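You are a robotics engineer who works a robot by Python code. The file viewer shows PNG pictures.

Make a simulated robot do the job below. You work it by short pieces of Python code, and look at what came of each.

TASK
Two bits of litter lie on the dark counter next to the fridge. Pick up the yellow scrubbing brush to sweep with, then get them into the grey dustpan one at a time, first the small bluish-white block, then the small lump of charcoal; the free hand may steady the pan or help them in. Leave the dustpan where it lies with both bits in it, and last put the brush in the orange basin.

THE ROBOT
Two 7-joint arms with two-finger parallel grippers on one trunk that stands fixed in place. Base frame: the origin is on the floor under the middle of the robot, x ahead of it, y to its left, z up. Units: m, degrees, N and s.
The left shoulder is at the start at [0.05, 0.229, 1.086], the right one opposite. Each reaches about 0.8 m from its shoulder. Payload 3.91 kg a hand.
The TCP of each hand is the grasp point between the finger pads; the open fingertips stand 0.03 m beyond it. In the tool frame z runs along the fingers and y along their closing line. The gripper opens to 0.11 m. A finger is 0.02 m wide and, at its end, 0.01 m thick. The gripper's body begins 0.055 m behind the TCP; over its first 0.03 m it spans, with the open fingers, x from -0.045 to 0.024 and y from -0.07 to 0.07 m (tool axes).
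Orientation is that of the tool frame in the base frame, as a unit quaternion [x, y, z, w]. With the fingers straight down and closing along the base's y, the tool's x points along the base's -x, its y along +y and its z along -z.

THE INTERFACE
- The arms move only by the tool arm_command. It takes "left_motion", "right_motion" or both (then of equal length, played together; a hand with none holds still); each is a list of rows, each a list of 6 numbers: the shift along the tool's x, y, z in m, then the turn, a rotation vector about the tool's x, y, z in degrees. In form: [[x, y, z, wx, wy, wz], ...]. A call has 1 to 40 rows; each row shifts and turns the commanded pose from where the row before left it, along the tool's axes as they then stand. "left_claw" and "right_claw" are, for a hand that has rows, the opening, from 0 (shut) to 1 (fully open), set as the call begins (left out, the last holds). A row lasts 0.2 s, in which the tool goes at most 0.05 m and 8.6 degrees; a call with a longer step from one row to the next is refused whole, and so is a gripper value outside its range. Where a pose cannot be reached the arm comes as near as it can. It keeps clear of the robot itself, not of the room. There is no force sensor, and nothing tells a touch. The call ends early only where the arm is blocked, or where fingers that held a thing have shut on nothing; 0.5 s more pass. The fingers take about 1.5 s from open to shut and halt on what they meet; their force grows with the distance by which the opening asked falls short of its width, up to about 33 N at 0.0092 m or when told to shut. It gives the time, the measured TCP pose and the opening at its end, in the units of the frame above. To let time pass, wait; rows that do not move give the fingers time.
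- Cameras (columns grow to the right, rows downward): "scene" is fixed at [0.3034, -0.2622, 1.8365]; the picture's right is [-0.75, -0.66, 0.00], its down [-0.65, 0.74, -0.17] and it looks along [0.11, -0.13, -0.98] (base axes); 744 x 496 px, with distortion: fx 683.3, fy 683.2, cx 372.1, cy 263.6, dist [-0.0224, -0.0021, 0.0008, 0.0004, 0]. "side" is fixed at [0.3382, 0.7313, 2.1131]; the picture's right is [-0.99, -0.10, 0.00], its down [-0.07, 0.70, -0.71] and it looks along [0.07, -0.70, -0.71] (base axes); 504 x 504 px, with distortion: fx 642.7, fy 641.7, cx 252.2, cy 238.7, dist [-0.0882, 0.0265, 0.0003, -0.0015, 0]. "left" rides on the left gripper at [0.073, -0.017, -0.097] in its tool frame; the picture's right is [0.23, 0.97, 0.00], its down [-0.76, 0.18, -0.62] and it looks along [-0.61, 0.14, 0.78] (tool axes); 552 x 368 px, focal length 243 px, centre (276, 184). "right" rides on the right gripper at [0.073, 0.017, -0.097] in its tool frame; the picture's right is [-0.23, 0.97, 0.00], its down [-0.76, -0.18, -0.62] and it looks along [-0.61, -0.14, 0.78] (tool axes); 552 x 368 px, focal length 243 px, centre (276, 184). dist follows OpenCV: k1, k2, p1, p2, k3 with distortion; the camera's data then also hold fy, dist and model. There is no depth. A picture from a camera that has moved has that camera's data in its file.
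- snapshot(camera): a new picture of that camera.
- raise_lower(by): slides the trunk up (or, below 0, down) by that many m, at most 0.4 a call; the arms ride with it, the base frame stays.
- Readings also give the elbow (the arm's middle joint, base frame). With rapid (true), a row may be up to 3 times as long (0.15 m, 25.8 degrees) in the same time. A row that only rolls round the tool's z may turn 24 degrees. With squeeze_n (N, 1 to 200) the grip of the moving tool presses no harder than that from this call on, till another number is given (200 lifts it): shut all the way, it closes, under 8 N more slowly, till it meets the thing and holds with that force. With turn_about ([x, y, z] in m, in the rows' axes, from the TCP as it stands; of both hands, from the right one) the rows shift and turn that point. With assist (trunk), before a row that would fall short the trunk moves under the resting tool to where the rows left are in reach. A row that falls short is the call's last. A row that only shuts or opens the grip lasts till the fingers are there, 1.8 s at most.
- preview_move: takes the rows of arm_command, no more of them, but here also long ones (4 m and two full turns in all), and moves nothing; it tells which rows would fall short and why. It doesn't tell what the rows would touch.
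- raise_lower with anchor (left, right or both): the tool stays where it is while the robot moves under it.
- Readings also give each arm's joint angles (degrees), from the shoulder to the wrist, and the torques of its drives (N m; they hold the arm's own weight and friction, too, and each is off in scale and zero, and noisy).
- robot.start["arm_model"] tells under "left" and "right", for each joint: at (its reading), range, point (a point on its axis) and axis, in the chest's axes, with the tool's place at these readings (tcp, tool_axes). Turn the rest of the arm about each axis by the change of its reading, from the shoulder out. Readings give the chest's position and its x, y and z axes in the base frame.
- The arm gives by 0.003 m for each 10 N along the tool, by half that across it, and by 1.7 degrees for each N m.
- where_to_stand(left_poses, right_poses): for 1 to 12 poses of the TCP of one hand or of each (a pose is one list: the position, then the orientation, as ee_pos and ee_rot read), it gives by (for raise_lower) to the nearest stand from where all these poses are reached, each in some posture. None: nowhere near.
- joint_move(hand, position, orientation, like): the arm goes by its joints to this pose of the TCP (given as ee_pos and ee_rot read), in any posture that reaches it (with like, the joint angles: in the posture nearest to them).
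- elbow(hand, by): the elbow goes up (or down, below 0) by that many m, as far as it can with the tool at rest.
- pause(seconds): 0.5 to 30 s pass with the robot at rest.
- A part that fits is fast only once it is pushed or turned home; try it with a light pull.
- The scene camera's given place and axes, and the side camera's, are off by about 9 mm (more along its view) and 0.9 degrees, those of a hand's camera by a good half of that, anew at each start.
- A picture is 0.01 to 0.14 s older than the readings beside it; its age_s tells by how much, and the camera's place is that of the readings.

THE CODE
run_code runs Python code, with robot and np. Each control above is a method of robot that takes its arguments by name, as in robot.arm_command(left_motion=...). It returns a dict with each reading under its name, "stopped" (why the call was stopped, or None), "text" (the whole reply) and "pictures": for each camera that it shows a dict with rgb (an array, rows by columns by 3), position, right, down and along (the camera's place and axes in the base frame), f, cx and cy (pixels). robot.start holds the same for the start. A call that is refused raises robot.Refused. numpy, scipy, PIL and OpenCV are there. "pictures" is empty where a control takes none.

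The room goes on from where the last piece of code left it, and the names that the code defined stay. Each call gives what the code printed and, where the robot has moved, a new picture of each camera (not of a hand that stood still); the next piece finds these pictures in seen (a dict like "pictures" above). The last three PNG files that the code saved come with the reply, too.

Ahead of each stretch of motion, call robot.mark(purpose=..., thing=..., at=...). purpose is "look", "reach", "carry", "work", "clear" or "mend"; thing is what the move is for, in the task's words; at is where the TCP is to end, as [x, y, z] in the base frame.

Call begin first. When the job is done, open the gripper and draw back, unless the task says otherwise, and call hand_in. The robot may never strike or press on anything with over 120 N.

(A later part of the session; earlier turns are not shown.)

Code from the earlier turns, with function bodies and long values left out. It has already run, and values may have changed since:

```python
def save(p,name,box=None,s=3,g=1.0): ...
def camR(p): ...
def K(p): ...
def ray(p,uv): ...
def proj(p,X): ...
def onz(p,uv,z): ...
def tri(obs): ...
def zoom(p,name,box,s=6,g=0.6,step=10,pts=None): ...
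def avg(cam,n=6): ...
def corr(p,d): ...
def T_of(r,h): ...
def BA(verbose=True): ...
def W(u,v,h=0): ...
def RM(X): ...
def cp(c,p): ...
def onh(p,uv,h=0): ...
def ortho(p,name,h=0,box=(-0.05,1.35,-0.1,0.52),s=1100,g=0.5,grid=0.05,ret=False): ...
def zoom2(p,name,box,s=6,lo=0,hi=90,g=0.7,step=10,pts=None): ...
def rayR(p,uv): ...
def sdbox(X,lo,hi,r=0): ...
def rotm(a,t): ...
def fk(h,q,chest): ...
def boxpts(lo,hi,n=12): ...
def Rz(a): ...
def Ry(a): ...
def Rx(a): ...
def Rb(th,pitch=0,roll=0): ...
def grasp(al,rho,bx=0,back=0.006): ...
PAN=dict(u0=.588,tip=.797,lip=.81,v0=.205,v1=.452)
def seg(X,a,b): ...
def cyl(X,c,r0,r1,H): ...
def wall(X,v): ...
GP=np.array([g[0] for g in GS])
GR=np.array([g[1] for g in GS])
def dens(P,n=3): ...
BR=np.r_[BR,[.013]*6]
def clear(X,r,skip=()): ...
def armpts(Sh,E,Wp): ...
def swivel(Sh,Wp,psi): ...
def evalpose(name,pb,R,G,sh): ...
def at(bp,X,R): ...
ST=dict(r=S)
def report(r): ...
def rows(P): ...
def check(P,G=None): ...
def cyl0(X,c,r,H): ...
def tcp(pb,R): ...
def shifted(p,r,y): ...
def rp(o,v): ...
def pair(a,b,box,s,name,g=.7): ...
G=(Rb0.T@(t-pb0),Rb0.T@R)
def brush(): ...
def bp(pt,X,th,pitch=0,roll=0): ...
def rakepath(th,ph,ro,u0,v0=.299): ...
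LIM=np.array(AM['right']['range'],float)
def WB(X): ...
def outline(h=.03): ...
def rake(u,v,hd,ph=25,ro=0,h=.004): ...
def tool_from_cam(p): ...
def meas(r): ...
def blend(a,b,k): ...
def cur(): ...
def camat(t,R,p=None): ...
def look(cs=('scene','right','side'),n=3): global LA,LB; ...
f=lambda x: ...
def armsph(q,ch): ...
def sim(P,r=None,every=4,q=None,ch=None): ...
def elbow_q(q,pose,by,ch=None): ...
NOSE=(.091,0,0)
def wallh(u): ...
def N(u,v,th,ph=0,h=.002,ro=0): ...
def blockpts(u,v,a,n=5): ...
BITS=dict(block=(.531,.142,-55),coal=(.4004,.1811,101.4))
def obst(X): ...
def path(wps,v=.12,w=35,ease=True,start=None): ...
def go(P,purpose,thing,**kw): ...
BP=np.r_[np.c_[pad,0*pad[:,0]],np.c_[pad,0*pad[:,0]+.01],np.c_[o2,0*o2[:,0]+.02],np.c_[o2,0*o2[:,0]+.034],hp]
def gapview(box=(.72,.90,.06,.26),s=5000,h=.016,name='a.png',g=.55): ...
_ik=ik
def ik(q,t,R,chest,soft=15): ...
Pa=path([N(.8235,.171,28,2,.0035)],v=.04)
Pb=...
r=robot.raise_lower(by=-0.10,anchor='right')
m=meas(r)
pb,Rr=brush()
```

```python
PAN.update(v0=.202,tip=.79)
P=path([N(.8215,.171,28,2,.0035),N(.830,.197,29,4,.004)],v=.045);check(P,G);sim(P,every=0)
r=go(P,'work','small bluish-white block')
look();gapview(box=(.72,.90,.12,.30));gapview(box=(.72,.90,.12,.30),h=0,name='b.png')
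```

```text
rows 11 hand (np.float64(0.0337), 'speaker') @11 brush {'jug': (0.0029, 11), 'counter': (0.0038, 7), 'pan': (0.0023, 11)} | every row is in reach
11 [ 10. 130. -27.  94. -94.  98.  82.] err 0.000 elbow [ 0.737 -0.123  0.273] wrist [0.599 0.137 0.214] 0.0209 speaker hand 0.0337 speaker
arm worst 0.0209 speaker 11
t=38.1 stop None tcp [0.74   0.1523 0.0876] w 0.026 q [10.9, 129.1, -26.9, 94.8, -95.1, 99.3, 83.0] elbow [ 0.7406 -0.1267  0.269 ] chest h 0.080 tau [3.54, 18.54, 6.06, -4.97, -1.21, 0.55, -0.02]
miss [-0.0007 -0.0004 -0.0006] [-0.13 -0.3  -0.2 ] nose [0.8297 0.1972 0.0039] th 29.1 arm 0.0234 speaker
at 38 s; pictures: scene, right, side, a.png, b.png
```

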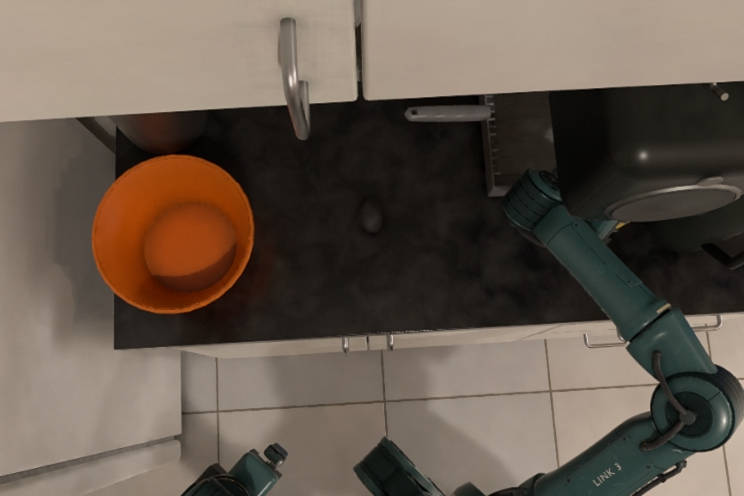

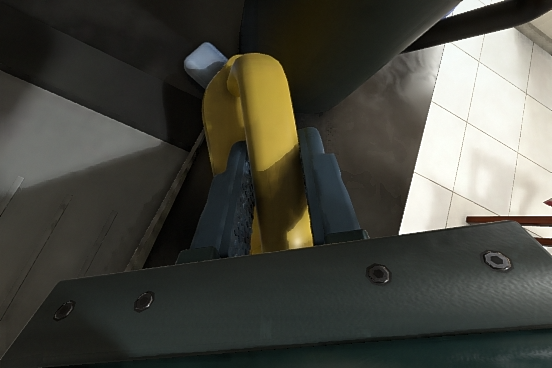

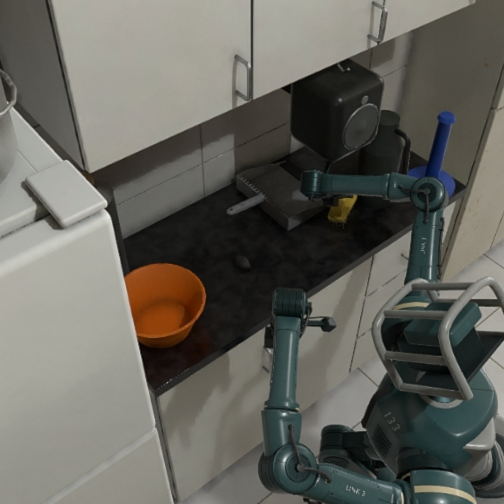

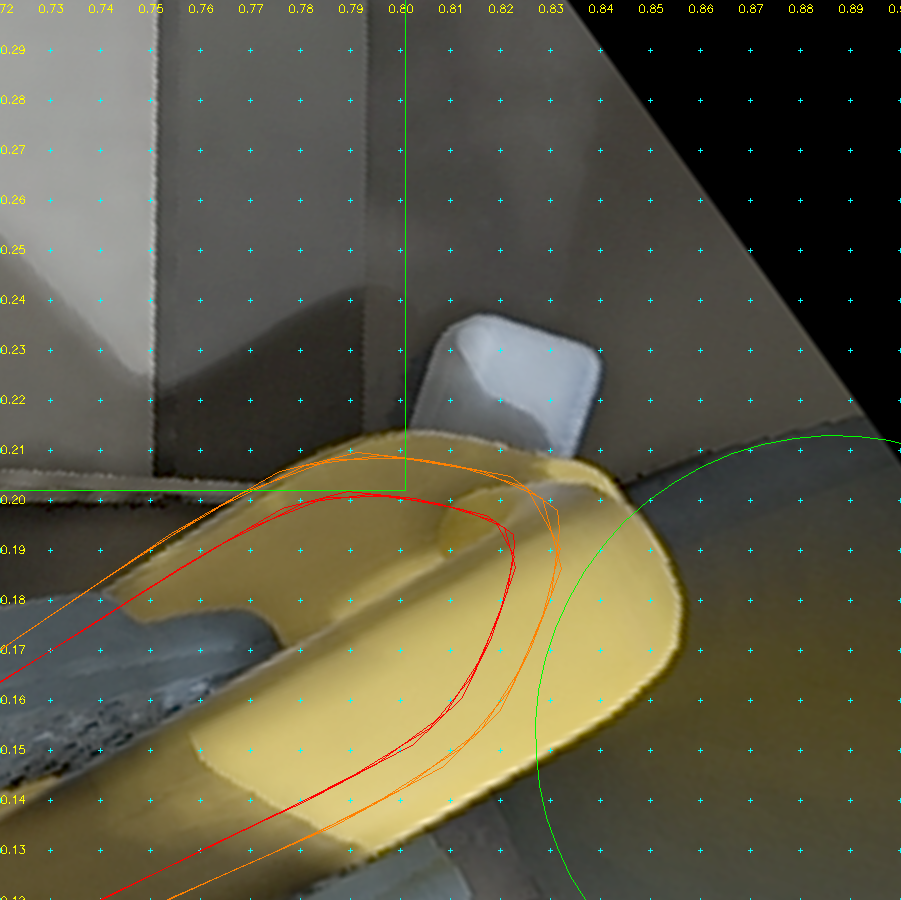

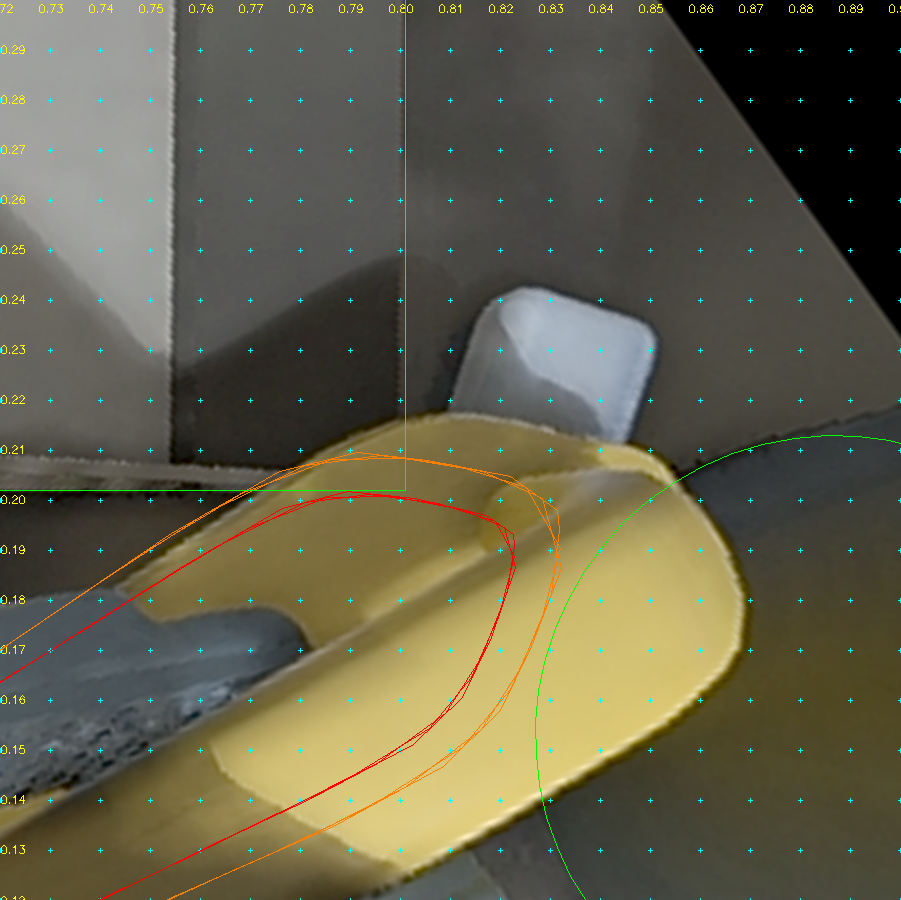

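```python
def F(u,v,th,ph,h=.004,al=.0155,ri=.015):
    a=np.radians(th+42);return N(u-al*np.cos(a)+ri*np.sin(a),v-al*np.sin(a)-ri*np.cos(a),th,ph,h)
P1=path([F(.8235,.231,39,7,.005),F(.8245,.25,48,8,.005),F(.8235,.28,54,9,.005),F(.821,.31,56,9.5,.005)],v=.05,w=22)
P2=path([N(.868,.312,55,8,.005),N(.895,.355,56,5,.004)],start=P1[-1],v=.07)
P3=path([N(.86,.385,68,3,.004),N(.80,.40,82,1,.005),N(.75,.40,88,0,.006)],start=P2[-1],v=.07)
def detail(P):
    for i,(t,R) in enumerate(P):
        Rr=R@G[1].T;pb=t-Rr@G[0];d=obst(pb+BP@Rr.T);dh=obst(t+GP@R.T)
        print(i,(pb+Rr@NOSE).round(3),' '.join('%s %.4f'%(k,(d[k]-BR).min()) for k in('jug','pan','block','coal') if k in d and (d[k]-BR).min()<.05),'| hand',' '.join('%s %.4f'%(k,(dh[k]-GR).min()) for k in('jug','pan','speaker')))
BITS['block']=(.821,.31,98)
detail(P1+P2[1:]+P3[1:]);check(P1+P2[1:]+P3[1:],G);sim(P1+P2[1:]+P3[1:],every=6);del BITS['block']
```

```text
0 [0.83  0.197 0.004] jug 0.0031 pan 0.0022 | hand jug 0.0532 pan 0.0464 speaker 0.0340
1 [0.831 0.199 0.004] jug 0.0022 pan 0.0023 | hand jug 0.0503 pan 0.0477 speaker 0.0317
2 [0.833 0.203 0.005] jug 0.0004 pan 0.0026 | hand jug 0.0442 pan 0.0498 speaker 0.0272
3 [0.835 0.21  0.005] jug -0.0021 pan 0.0037 | hand jug 0.0363 pan 0.0519 speaker 0.0225
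4 [0.837 0.217 0.005] jug -0.0039 pan 0.0043 | hand jug 0.0288 pan 0.0530 speaker 0.0198
5 [0.839 0.227 0.005] jug -0.0032 pan 0.0050 | hand jug 0.0215 pan 0.0533 speaker 0.0182
6 [0.84  0.236 0.005] jug -0.0020 pan 0.0057 | hand jug 0.0170 pan 0.0530 speaker 0.0168
7 [0.84  0.246 0.005] jug 0.0018 pan 0.0066 block 0.0409 | hand jug 0.0148 pan 0.0526 speaker 0.0155
8 [0.84  0.257 0.005] jug 0.0068 pan 0.0075 block 0.0308 | hand jug 0.0151 pan 0.0529 speaker 0.0142
9 [0.84  0.267 0.005] jug 0.0119 pan 0.0075 block 0.0215 | hand jug 0.0179 pan 0.0540 speaker 0.0133
10 [0.839 0.277 0.005] jug 0.0175 pan 0.0077 block 0.0137 | hand jug 0.0221 pan 0.0560 speaker 0.0126
11 [0.838 0.286 0.005] jug 0.0234 pan 0.0082 block 0.0090 | hand jug 0.0273 pan 0.0590 speaker 0.0120
12 [0.838 0.293 0.005] jug 0.0278 pan 0.0083 block 0.0022 | hand jug 0.0316 pan 0.0619 speaker 0.0117
13 [0.838 0.297 0.005] jug 0.0299 pan 0.0084 block 0.0000 | hand jug 0.0338 pan 0.0634 speaker 0.0116
14 [0.843 0.298 0.005] jug 0.0274 pan 0.0092 block -0.0009 | hand jug 0.0315 pan 0.0651 speaker 0.0122
15 [0.853 0.302 0.005] jug 0.0229 pan 0.0114 block -0.0028 | hand jug 0.0281 pan 0.0678 speaker 0.0138
16 [0.864 0.309 0.005] jug 0.0189 pan 0.0130 block -0.0057 | hand jug 0.0245 pan 0.0720 speaker 0.0162
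17 [0.874 0.317 0.005] jug 0.0171 pan 0.0139 block -0.0057 | hand jug 0.0194 pan 0.0778 speaker 0.0188
18 [0.882 0.328 0.005] jug 0.0171 pan 0.0154 block -0.0050 | hand jug 0.0167 pan 0.0854 speaker 0.0218
19 [0.889 0.34  0.004] jug 0.0185 pan 0.0176 block -0.0049 | hand jug 0.0171 pan 0.0909 speaker 0.0253
20 [0.893 0.35  0.004] jug 0.0206 pan 0.0217 block -0.0047 | hand jug 0.0196 pan 0.0910 speaker 0.0283
21 [0.895 0.355 0.004] jug 0.0222 pan 0.0249 block -0.0053 | hand jug 0.0215 pan 0.0912 speaker 0.0297
22 [0.889 0.362 0.004] jug 0.0249 pan 0.0262 block -0.0058 | hand jug 0.0243 pan 0.0901 speaker 0.0313
23 [0.877 0.374 0.004] jug 0.0311 pan 0.0294 block -0.0069 | hand jug 0.0306 pan 0.0879 speaker 0.0345
24 [0.859 0.386 0.004] jug 0.0382 pan 0.0317 block -0.0022 | hand jug 0.0371 pan 0.0845 speaker 0.0380
25 [0.839 0.392 0.004] jug 0.0447 pan 0.0318 block -0.0007 | hand jug 0.0415 pan 0.0803 speaker 0.0408
26 [0.818 0.398 0.005] pan 0.0324 block -0.0070 | hand jug 0.0470 pan 0.0759 speaker 0.0433
27 [0.799 0.4   0.005] pan 0.0330 block -0.0064 | hand jug 0.0537 pan 0.0717 speaker 0.0452
28 [0.782 0.401 0.005] pan 0.0330 block 0.0024 | hand jug 0.0609 pan 0.0681 speaker 0.0465
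29 [0.766 0.401 0.006] pan 0.0309 block 0.0130 | hand jug 0.0689 pan 0.0645 speaker 0.0475
30 [0.755 0.401 0.006] pan 0.0291 block 0.0206 | hand jug 0.0756 pan 0.0614 speaker 0.0481
31 [0.75  0.4   0.006] pan 0.0282 block 0.0246 | hand jug 0.0788 pan 0.0599 speaker 0.0483
rows 31 hand (np.float64(0.0116), 'speaker') @13 brush {'jug': (-0.0039, 4), 'pan': (0.0022, 0), 'counter': (0.0044, 24), 'block': (-0.007, 26)} | every row is in reach
0 [ 11. 129. -27.  94. -95.  99.  83.] err 0.000 elbow [ 0.74  -0.123  0.269] wrist [0.599 0.137 0.214] 0.0223 speaker hand 0.034 speaker
6 [ 25. 130. -37.  96. -99.  86.  61.] err 0.000 elbow [ 0.773 -0.159  0.261] wrist [0.652 0.115 0.231] 0.0152 speaker hand 0.0168 speaker
12 [  21.  125.  -32.   84. -100.   82.   49.] err 0.000 elbow [ 0.769 -0.131  0.244] wrist [0.671 0.153 0.236] 0.0132 speaker hand 0.0117 speaker
18 [  18.  121.  -33.   74. -104.   77.   44.] err 0.000 elbow [ 0.767 -0.113  0.228] wrist [0.707 0.181 0.226] 0.0238 speaker hand 0.0167 jug
24 [  19.  117.  -33.   72. -107.   65.   36.] err 0.000 elbow [ 0.772 -0.106  0.212] wrist [0.717 0.19  0.21 ] 0.04 speaker hand 0.0371 jug
30 [  28.  119.  -38.   85. -109.   54.   31.] err 0.000 elbow [ 0.785 -0.125  0.212] wrist [0.685 0.158 0.2  ] 0.0486 speaker hand 0.0481 speaker
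31 [  27.  119.  -37.   86. -109.   55.   31.] err 0.000 elbow [ 0.785 -0.125  0.213] wrist [0.682 0.157 0.2  ] 0.0486 speaker hand 0.0483 speaker
arm worst 0.0128 speaker 10
at 38 s; pictures: scene, side
```

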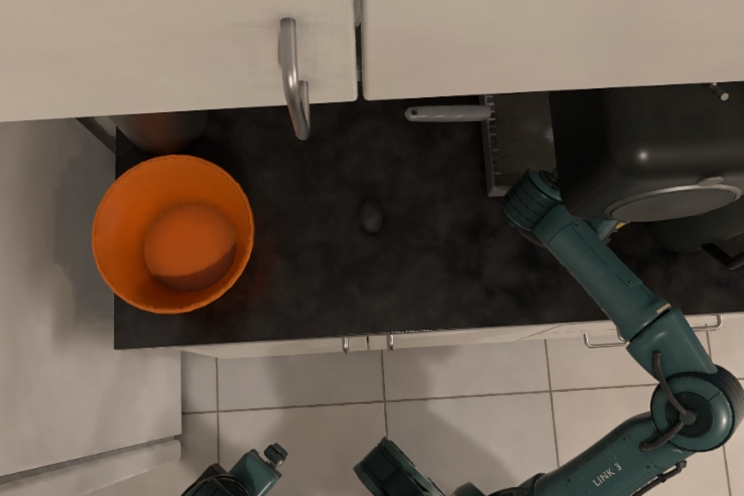

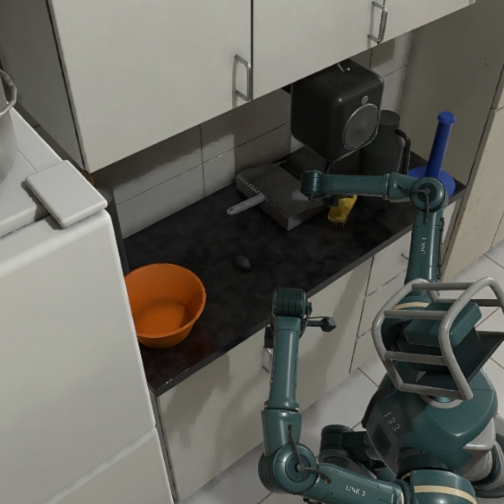

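```python
P1=path([F(.8245,.234,32,6.5,.006),F(.826,.255,42,7,.006),F(.8255,.28,50,7,.006),F(.824,.305,52,7,.006)],v=.05,w=22)
detail(P1);check(P1,G);sim(P1,every=0)
```

```text
0 [0.83  0.197 0.004] jug 0.0031 pan 0.0022 | hand jug 0.0532 pan 0.0464 speaker 0.0340
1 [0.831 0.2   0.005] jug 0.0032 pan 0.0012 | hand jug 0.0513 pan 0.0462 speaker 0.0313
2 [0.832 0.207 0.006] jug 0.0036 pan 0.0013 | hand jug 0.0473 pan 0.0463 speaker 0.0260
3 [0.835 0.215 0.006] jug 0.0032 pan 0.0021 | hand jug 0.0418 pan 0.0467 speaker 0.0219
4 [0.837 0.224 0.006] jug 0.0024 pan 0.0025 | hand jug 0.0355 pan 0.0474 speaker 0.0207
5 [0.839 0.234 0.006] jug 0.0040 pan 0.0031 | hand jug 0.0293 pan 0.0484 speaker 0.0201
6 [0.84  0.245 0.006] jug 0.0057 pan 0.0037 | hand jug 0.0245 pan 0.0491 speaker 0.0199
7 [0.841 0.258 0.006] jug 0.0106 pan 0.0041 | hand jug 0.0217 pan 0.0502 speaker 0.0199
8 [0.841 0.269 0.006] jug 0.0161 pan 0.0035 | hand jug 0.0235 pan 0.0517 speaker 0.0199
9 [0.84  0.279 0.006] jug 0.0219 pan 0.0031 | hand jug 0.0275 pan 0.0541 speaker 0.0199
10 [0.84  0.287 0.006] jug 0.0268 pan 0.0028 | hand jug 0.0314 pan 0.0568 speaker 0.0199
11 [0.84  0.291 0.006] jug 0.0293 pan 0.0031 | hand jug 0.0335 pan 0.0583 speaker 0.0199
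rows 11 hand (np.float64(0.0199), 'speaker') @6 brush {'jug': (0.0024, 4), 'pan': (0.0012, 1), 'counter': (0.0045, 0)} | every row is in reach
11 [  18.  125.  -32.   86. -102.   83.   55.] err 0.000 elbow [ 0.763 -0.127  0.247] wrist [0.658 0.155 0.228] 0.0178 speaker hand 0.0199 speaker
arm worst 0.014 speaker 3
at 38 s; pictures: scene, side
```

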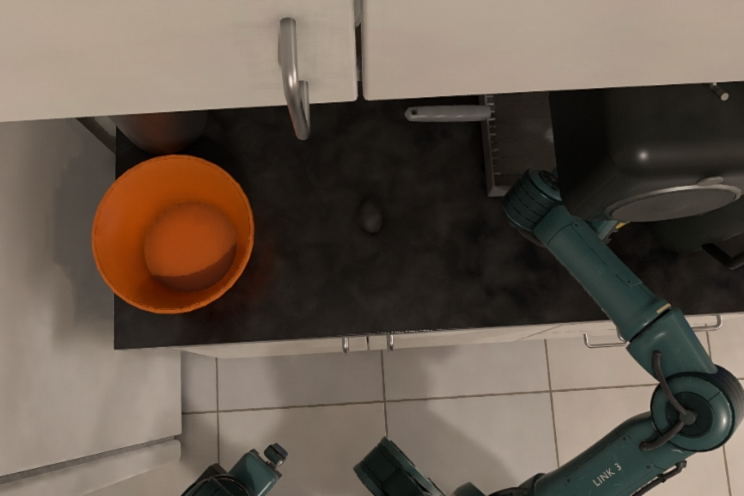

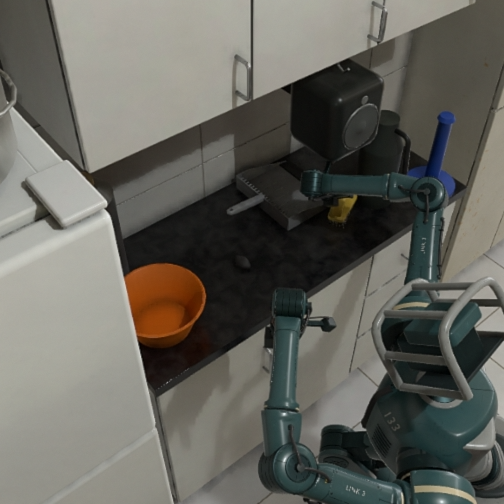

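```python
P1=path([F(.8208,.218,29.3,5.5,.007),F(.824,.234,32,6.5,.007),F(.8255,.255,42,7,.007),F(.8255,.28,50,7,.007),F(.824,.305,52,7,.007)],v=.05,w=22)
check(P1,G)
r=go(P1,'work','small bluish-white block')
look();gapview(box=(.72,.92,.18,.38));gapview(box=(.72,.92,.18,.38),h=0,name='b.png')
zoom(LB['side'],'c.png',(270,130,410,240),s=7,g=.55)
```

```text
rows 11 hand (np.float64(0.0189), 'speaker') @6 brush {'jug': (0.0027, 2), 'pan': (0.0022, 0), 'counter': (0.0045, 0)} | every row is in reach
t=40.6 stop None tcp [0.7783 0.2185 0.0957] w 0.026 q [17.8, 125.3, -31.6, 85.6, -101.5, 82.6, 54.8] elbow [ 0.7608 -0.1243  0.251 ] chest h 0.080 tau [3.43, 19.68, 6.26, -4.19, -1.38, -0.15, 0.05]
miss [ 0.0009  0.0005 -0.0007] [-0.03  0.23  0.22] nose [0.8405 0.2907 0.0063] th 52.0 arm 0.0177 speaker
at 41 s; pictures: scene, right, side, a.png, b.png, c.png
```

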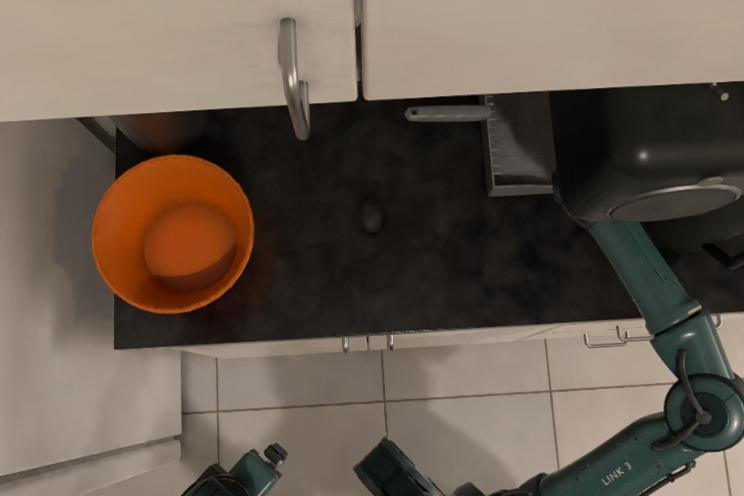

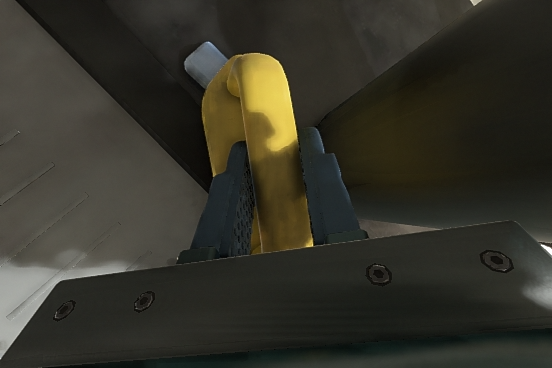

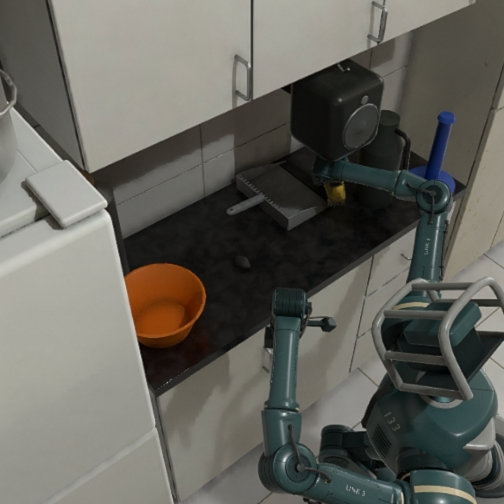

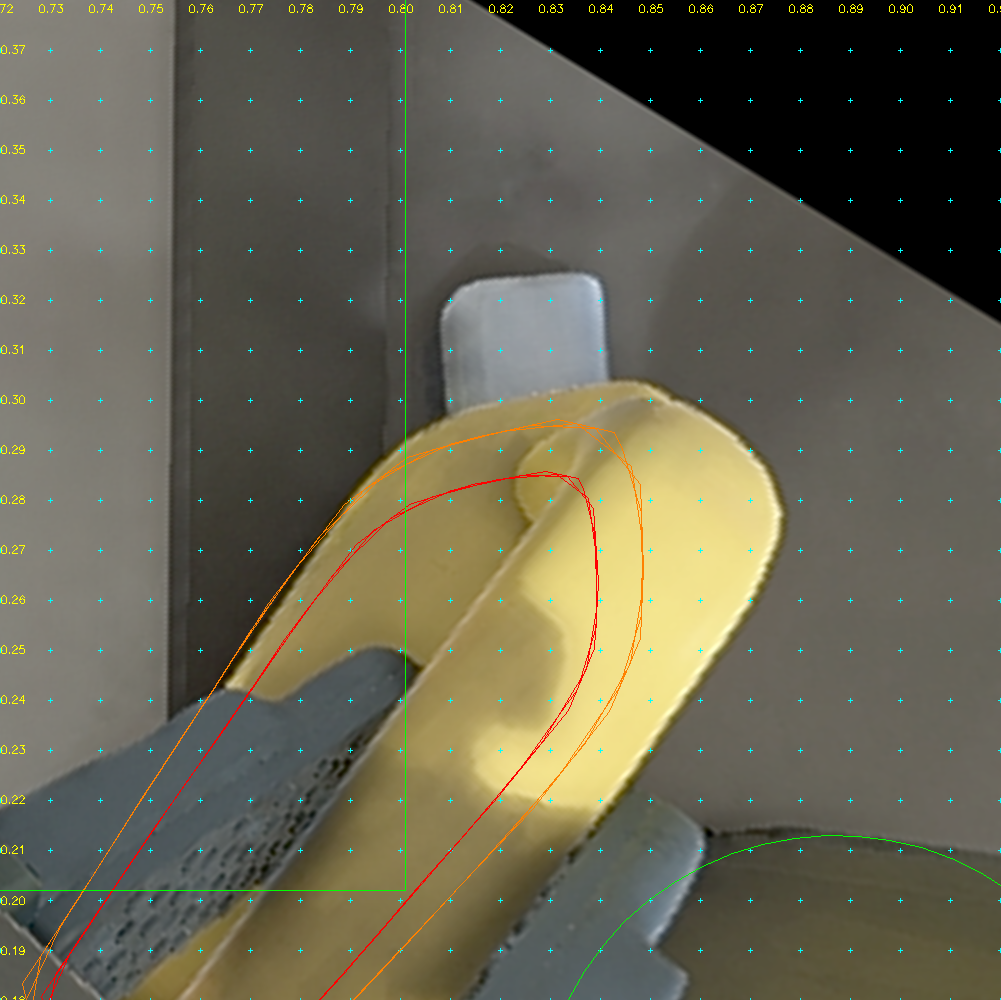

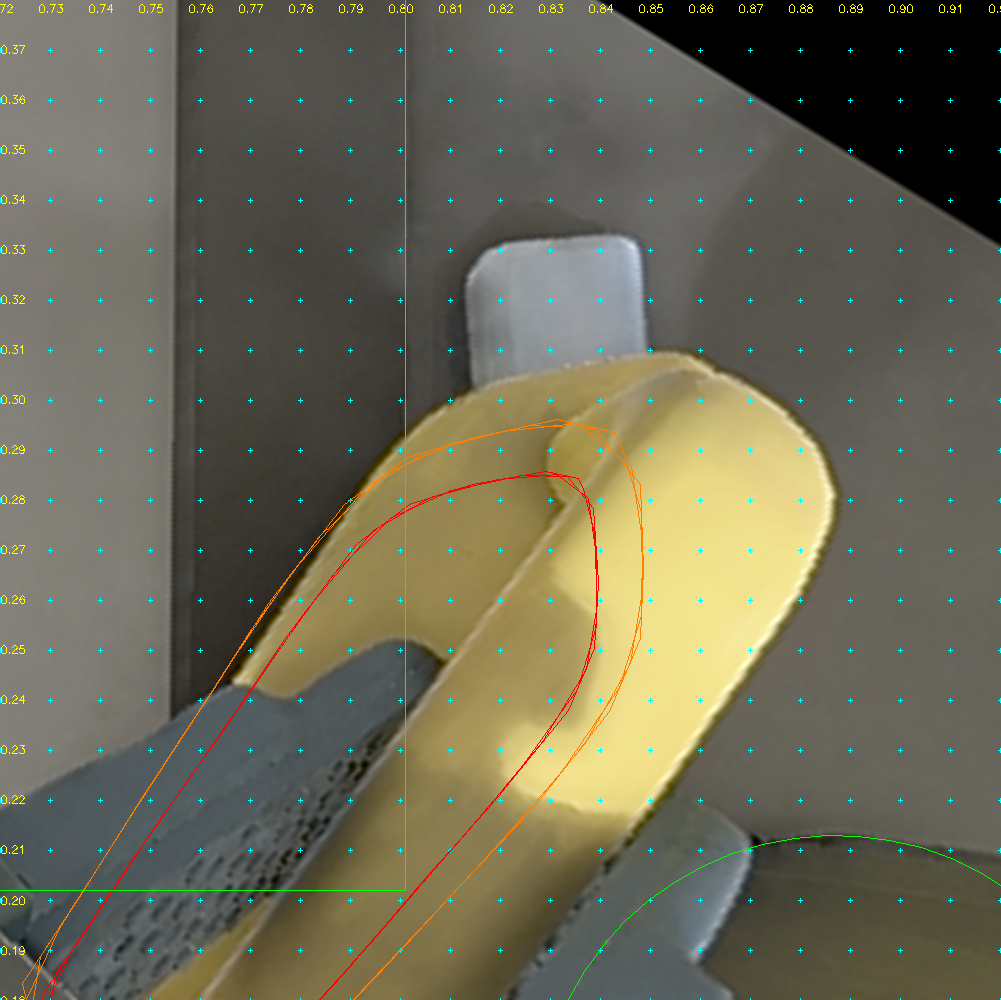

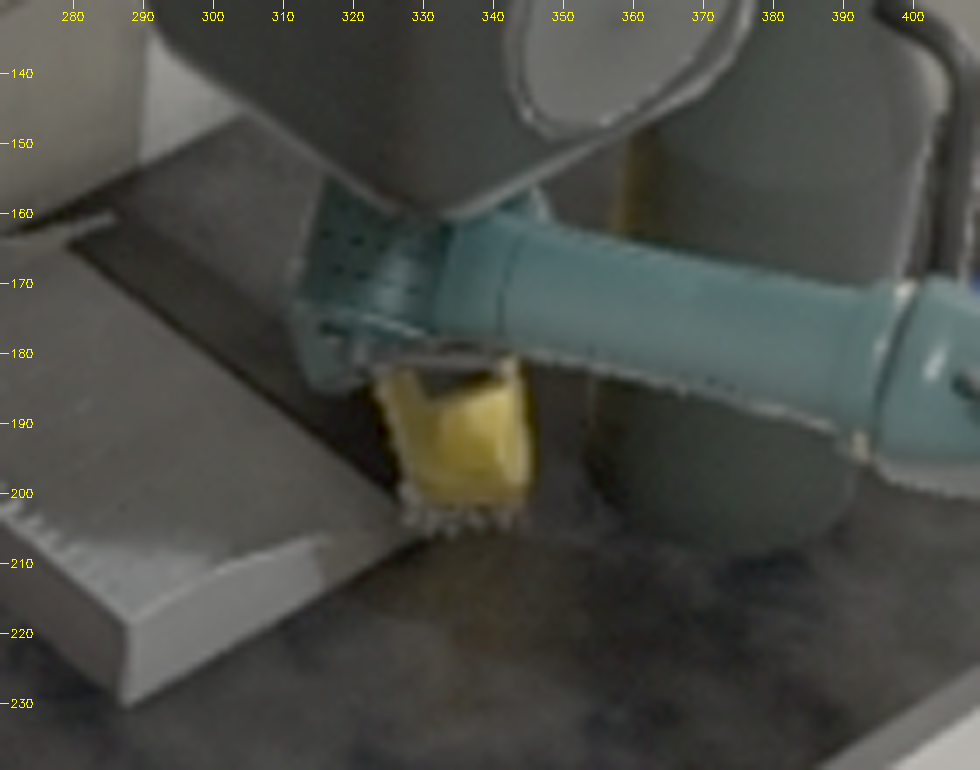

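```python
BITS['block']=(.8265,.305,93)
P2=path([N(.862,.296,52,3,.016),N(.895,.345,58,1,.02),N(.906,.385,70,1,.004)],v=.09)
P3=path([N(.84,.385,84,1,.005)],start=P2[-1],v=.13)
detail(P2+P3[1:]);check(P2+P3[1:],G);sim(P2+P3[1:],every=4);del BITS['block']
```

```text
0 [0.84  0.291 0.007] jug 0.0291 pan 0.0039 block -0.0001 | hand jug 0.0333 pan 0.0591 speaker 0.0190
1 [0.848 0.292 0.01 ] jug 0.0248 pan 0.0053 block -0.0015 | hand jug 0.0285 pan 0.0621 speaker 0.0216
2 [0.862 0.296 0.016] jug 0.0168 pan 0.0097 block 0.0010 | hand jug 0.0201 pan 0.0661 speaker 0.0258
3 [0.874 0.305 0.018] jug 0.0118 pan 0.0123 block 0.0032 | hand jug 0.0171 pan 0.0718 speaker 0.0280
4 [0.884 0.321 0.019] jug 0.0120 pan 0.0143 block 0.0043 | hand jug 0.0149 pan 0.0823 speaker 0.0293
5 [0.892 0.339 0.02 ] jug 0.0114 pan 0.0191 block 0.0049 | hand jug 0.0096 pan 0.0890 speaker 0.0299
6 [0.899 0.354 0.019] jug 0.0079 pan 0.0278 block 0.0041 | hand jug 0.0055 pan 0.0940 speaker 0.0314
7 [0.904 0.369 0.013] jug 0.0077 pan 0.0401 block -0.0012 | hand jug 0.0029 pan 0.0908 speaker 0.0373
8 [0.905 0.38  0.007] jug 0.0109 block 0.0003 | hand jug -0.0017 pan 0.0882 speaker 0.0433
9 [0.906 0.385 0.004] jug 0.0124 block 0.0023 | hand jug -0.0044 pan 0.0876 speaker 0.0461
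10 [0.899 0.385 0.004] jug 0.0126 block -0.0006 | hand jug -0.0039 pan 0.0865 speaker 0.0460
11 [0.884 0.386 0.004] jug 0.0135 pan 0.0465 block -0.0061 | hand jug -0.0023 pan 0.0846 speaker 0.0457
12 [0.863 0.386 0.005] jug 0.0157 pan 0.0373 block -0.0064 | hand jug 0.0006 pan 0.0823 speaker 0.0454
13 [0.847 0.385 0.005] jug 0.0181 pan 0.0309 block -0.0011 | hand jug 0.0033 pan 0.0788 speaker 0.0452
14 [0.84  0.385 0.005] jug 0.0194 pan 0.0280 block 0.0043 | hand jug 0.0047 pan 0.0772 speaker 0.0451
rows 14 hand (np.float64(-0.0044), 'jug') @9 brush {'jug': (0.0077, 7), 'pan': (0.0039, 0), 'counter': (0.0041, 9), 'block': (-0.0064, 12)} | every row is in reach
0 [  18.  125.  -31.   86. -101.   83.   55.] err 0.000 elbow [ 0.762 -0.127  0.248] wrist [0.658 0.155 0.229] 0.0168 speaker hand 0.019 speaker
4 [  21.  125.  -38.   82. -107.   74.   52.] err 0.000 elbow [ 0.771 -0.131  0.241] wrist [0.697 0.159 0.219] 0.0263 speaker hand 0.0149 jug
8 [  26.  119.  -43.   71. -107.   59.   33.] err 0.000 elbow [ 0.784 -0.121  0.211] wrist [0.76  0.178 0.205] 0.0203 jug hand -0.0017 jug
12 [  32.  121.  -47.   76. -104.   53.   26.] err 0.000 elbow [ 0.795 -0.139  0.212] wrist [0.759 0.16  0.203] 0.0219 jug hand 0.0006 jug
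14 [  35.  122.  -49.   79. -103.   50.   23.] err 0.000 elbow [ 0.799 -0.146  0.212] wrist [0.755 0.151 0.203] 0.0259 jug hand 0.0047 jug
arm worst 0.0132 jug 9
at 41 s; pictures: scene, side
```

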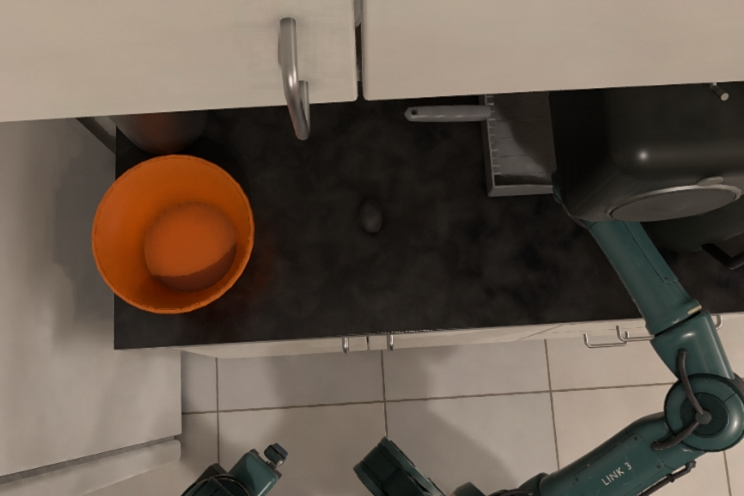

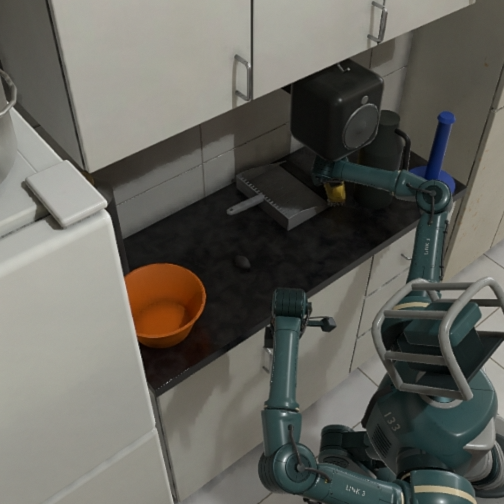

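```python
P2=path([N(.870,.302,51,6,.005),N(.897,.347,54,4,.004)],v=.08)
P3=path([N(.865,.378,64,3,.004),N(.835,.39,74,2,.005)],start=P2[-1],v=.12)
P=P2+P3[1:];detail(P);check(P,G);sim(P,every=0)
if min(clear(t+GP@R.T,GR)[0] for t,R in P)>.011:
    r=go(P,'work','small bluish-white block')
    look();gapview(box=(.70,.90,.22,.42),h=0,name='b.png')
    ortho(LB['scene'],'a.png',h=0,box=(.44,.72,.16,.38),s=3000,grid=.02)
```

```text
0 [0.84  0.291 0.007] jug 0.0291 pan 0.0039 | hand jug 0.0333 pan 0.0591 speaker 0.0190
1 [0.846 0.292 0.006] jug 0.0260 pan 0.0040 | hand jug 0.0298 pan 0.0606 speaker 0.0200
2 [0.858 0.296 0.006] jug 0.0207 pan 0.0059 | hand jug 0.0242 pan 0.0633 speaker 0.0223
3 [0.872 0.303 0.005] jug 0.0166 pan 0.0072 | hand jug 0.0215 pan 0.0676 speaker 0.0251
4 [0.882 0.314 0.004] jug 0.0153 pan 0.0081 | hand jug 0.0206 pan 0.0751 speaker 0.0279
5 [0.891 0.328 0.004] jug 0.0170 pan 0.0111 | hand jug 0.0170 pan 0.0840 speaker 0.0307
6 [0.895 0.341 0.004] jug 0.0194 pan 0.0150 | hand jug 0.0176 pan 0.0856 speaker 0.0328
7 [0.897 0.347 0.004] jug 0.0208 pan 0.0188 | hand jug 0.0190 pan 0.0863 speaker 0.0337
8 [0.89  0.356 0.004] jug 0.0258 pan 0.0209 | hand jug 0.0244 pan 0.0856 speaker 0.0347
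9 [0.875 0.371 0.004] jug 0.0350 pan 0.0258 | hand jug 0.0339 pan 0.0842 speaker 0.0367
10 [0.855 0.383 0.004] jug 0.0411 pan 0.0280 | hand jug 0.0398 pan 0.0814 speaker 0.0388
11 [0.841 0.388 0.005] jug 0.0438 pan 0.0287 | hand jug 0.0421 pan 0.0795 speaker 0.0403
12 [0.835 0.39  0.005] jug 0.0446 pan 0.0287 | hand jug 0.0420 pan 0.0787 speaker 0.0409
rows 12 hand (np.float64(0.017), 'jug') @5 brush {'jug': (0.0153, 4), 'pan': (0.0039, 0), 'counter': (0.0043, 9)} | every row is in reach
12 [  22.  119.  -36.   76. -107.   61.   34.] err 0.000 elbow [ 0.777 -0.116  0.216] wrist [0.712 0.178 0.207] 0.0423 speaker hand 0.0409 speaker
arm worst 0.0168 speaker 0
t=43.6 stop None tcp [0.8018 0.2925 0.0847] w 0.026 q [22.3, 119.2, -36.7, 76.7, -106.9, 60.1, 35.0] elbow [ 0.7758 -0.1173  0.2181] chest h 0.080 tau [2.82, 21.47, 7.57, -4.45, -1.04, -0.47, -0.02]
miss [-0.0008  0.0002 -0.0012] [-0.12 -0.19 -0.08] nose [0.8343 0.3903 0.0045] th 74.1 arm 0.043 speaker
at 44 s; pictures: scene, right, side, b.png, a.png
```

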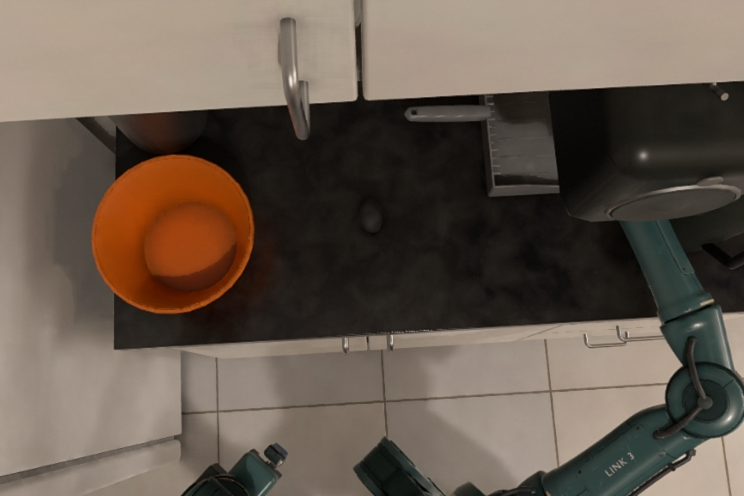

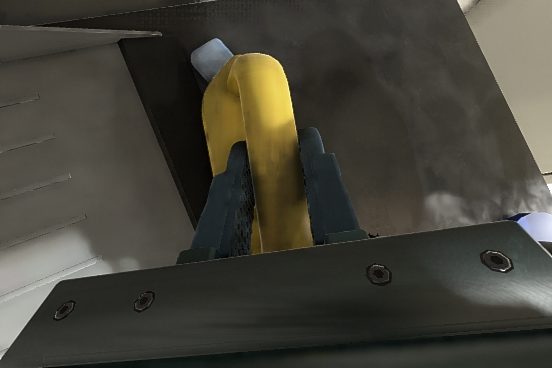

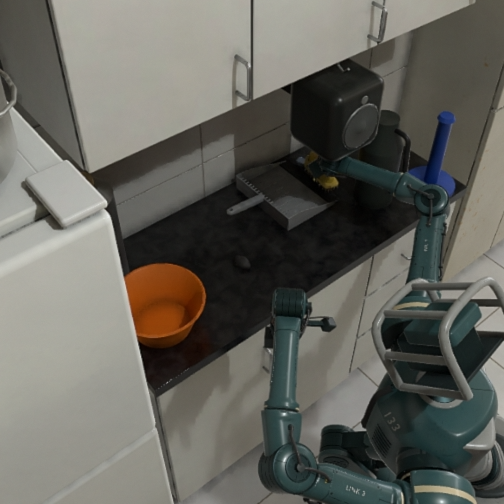

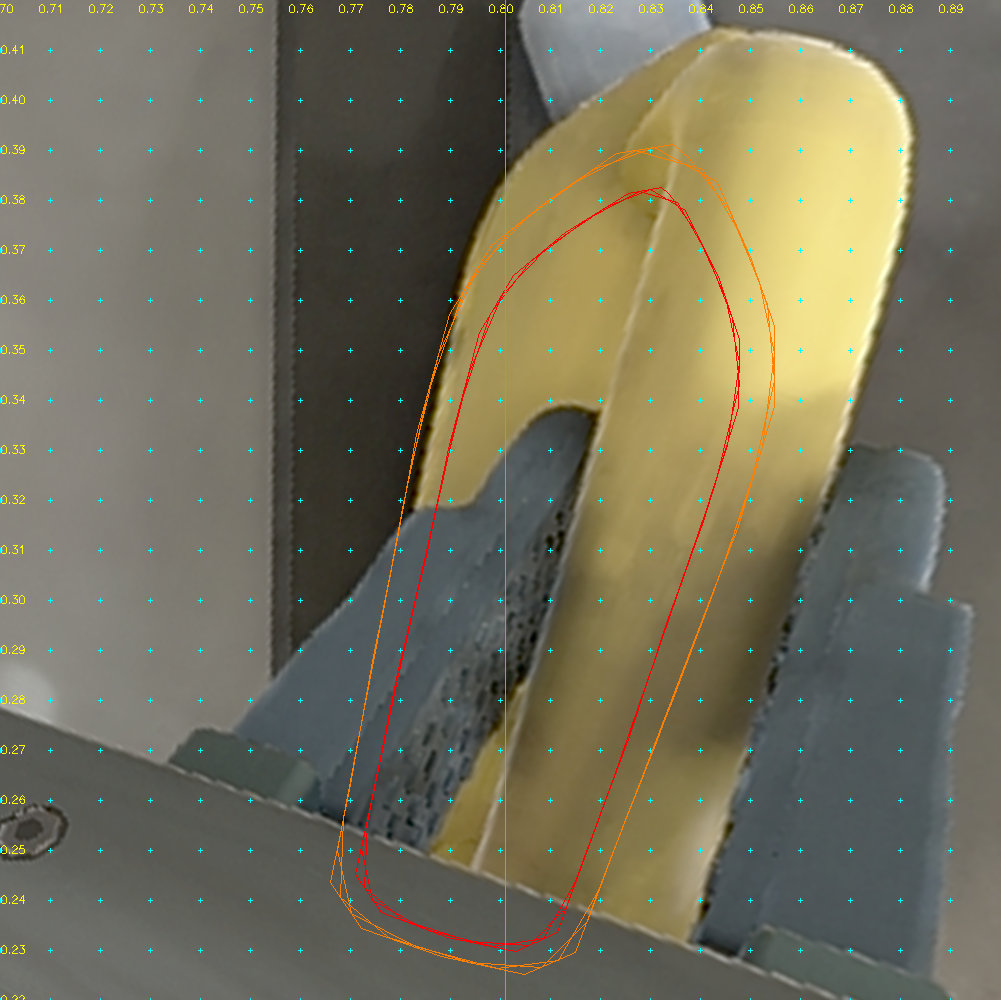

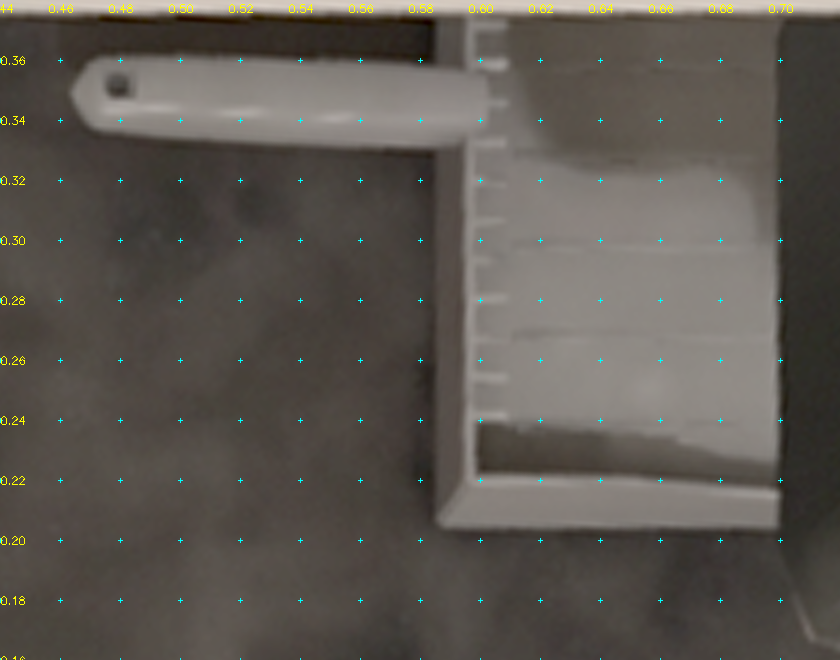

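```python
gapview(box=(.72,.92,.32,.49),h=.016,name='a.png');gapview(box=(.72,.92,.32,.49),h=0,name='b.png')
BITS['block']=(.8175,.396,112)
P2=path([N(.862,.388,74,1,.0045),N(.880,.408,76,1,.004),N(.887,.452,79,0,.004)],v=.08)
P3=path([N(.835,.443,85,0,.0055)],start=P2[-1],v=.12)
P=P2+P3[1:];detail(P);check(P,G);sim(P,every=4);del BITS['block']
```

```text
0 [0.835 0.39  0.005] jug 0.0449 pan 0.0287 block -0.0027 | hand jug 0.0421 pan 0.0783 speaker 0.0413
1 [0.84  0.389 0.005] jug 0.0404 pan 0.0285 block 0.0003 | hand jug 0.0370 pan 0.0788 speaker 0.0424
2 [0.851 0.388 0.005] jug 0.0327 pan 0.0304 block 0.0057 | hand jug 0.0277 pan 0.0802 speaker 0.0443
3 [0.863 0.388 0.004] jug 0.0257 pan 0.0349 block 0.0101 | hand jug 0.0176 pan 0.0827 speaker 0.0456
4 [0.874 0.396 0.004] jug 0.0270 pan 0.0472 block 0.0103 | hand jug 0.0117 pan 0.0849 speaker 0.0458
5 [0.88  0.408 0.004] jug 0.0340 block 0.0092 | hand jug 0.0133 pan 0.0896 speaker 0.0461
6 [0.884 0.421 0.004] jug 0.0434 block 0.0088 | hand jug 0.0176 pan 0.0947 speaker 0.0470
7 [0.887 0.435 0.004] block 0.0090 | hand jug 0.0165 pan 0.1012 speaker 0.0483
8 [0.887 0.446 0.004] block 0.0084 | hand jug 0.0182 pan 0.1068 speaker 0.0496
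9 [0.887 0.452 0.004] block 0.0082 | hand jug 0.0199 pan 0.1072 speaker 0.0503
10 [0.879 0.451 0.004] block 0.0026 | hand jug 0.0220 pan 0.1051 speaker 0.0501
11 [0.861 0.448 0.005] block -0.0047 | hand jug 0.0271 pan 0.1019 speaker 0.0496
12 [0.843 0.445 0.005] pan 0.0414 block -0.0053 | hand jug 0.0329 pan 0.0981 speaker 0.0491
13 [0.835 0.443 0.005] pan 0.0375 block -0.0055 | hand jug 0.0358 pan 0.0968 speaker 0.0488
rows 13 hand (np.float64(0.0117), 'jug') @4 brush {'pan': (0.0285, 1), 'counter': (0.004, 8), 'block': (-0.0055, 13), 'jug': (0.0257, 3), 'wallb': (0.021, 9)} | every row is in reach
0 [  22.  119.  -36.   76. -107.   60.   35.] err 0.000 elbow [ 0.776 -0.116  0.217] wrist [0.712 0.178 0.207] 0.0421 speaker hand 0.0413 speaker
4 [  26.  118.  -42.   72. -105.   55.   29.] err 0.000 elbow [ 0.784 -0.12   0.209] wrist [0.753 0.179 0.202] 0.0258 jug hand 0.0117 jug
8 [  16.  109.  -27.   53. -104.   53.   13.] err 0.000 elbow [ 0.77  -0.081  0.173] wrist [0.781 0.219 0.198] 0.0035 jug hand 0.0182 jug
12 [  22.  111.  -32.   61. -104.   51.   14.] err 0.000 elbow [ 0.777 -0.092  0.18 ] wrist [0.758 0.207 0.199] 0.02 jug hand 0.0329 jug
13 [  23.  111.  -33.   63. -104.   51.   15.] err 0.000 elbow [ 0.778 -0.095  0.182] wrist [0.754 0.204 0.199] 0.0233 jug hand 0.0358 jug
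arm worst 0.0035 jug 8
at 44 s; pictures: scene, side, a.png, b.png
```

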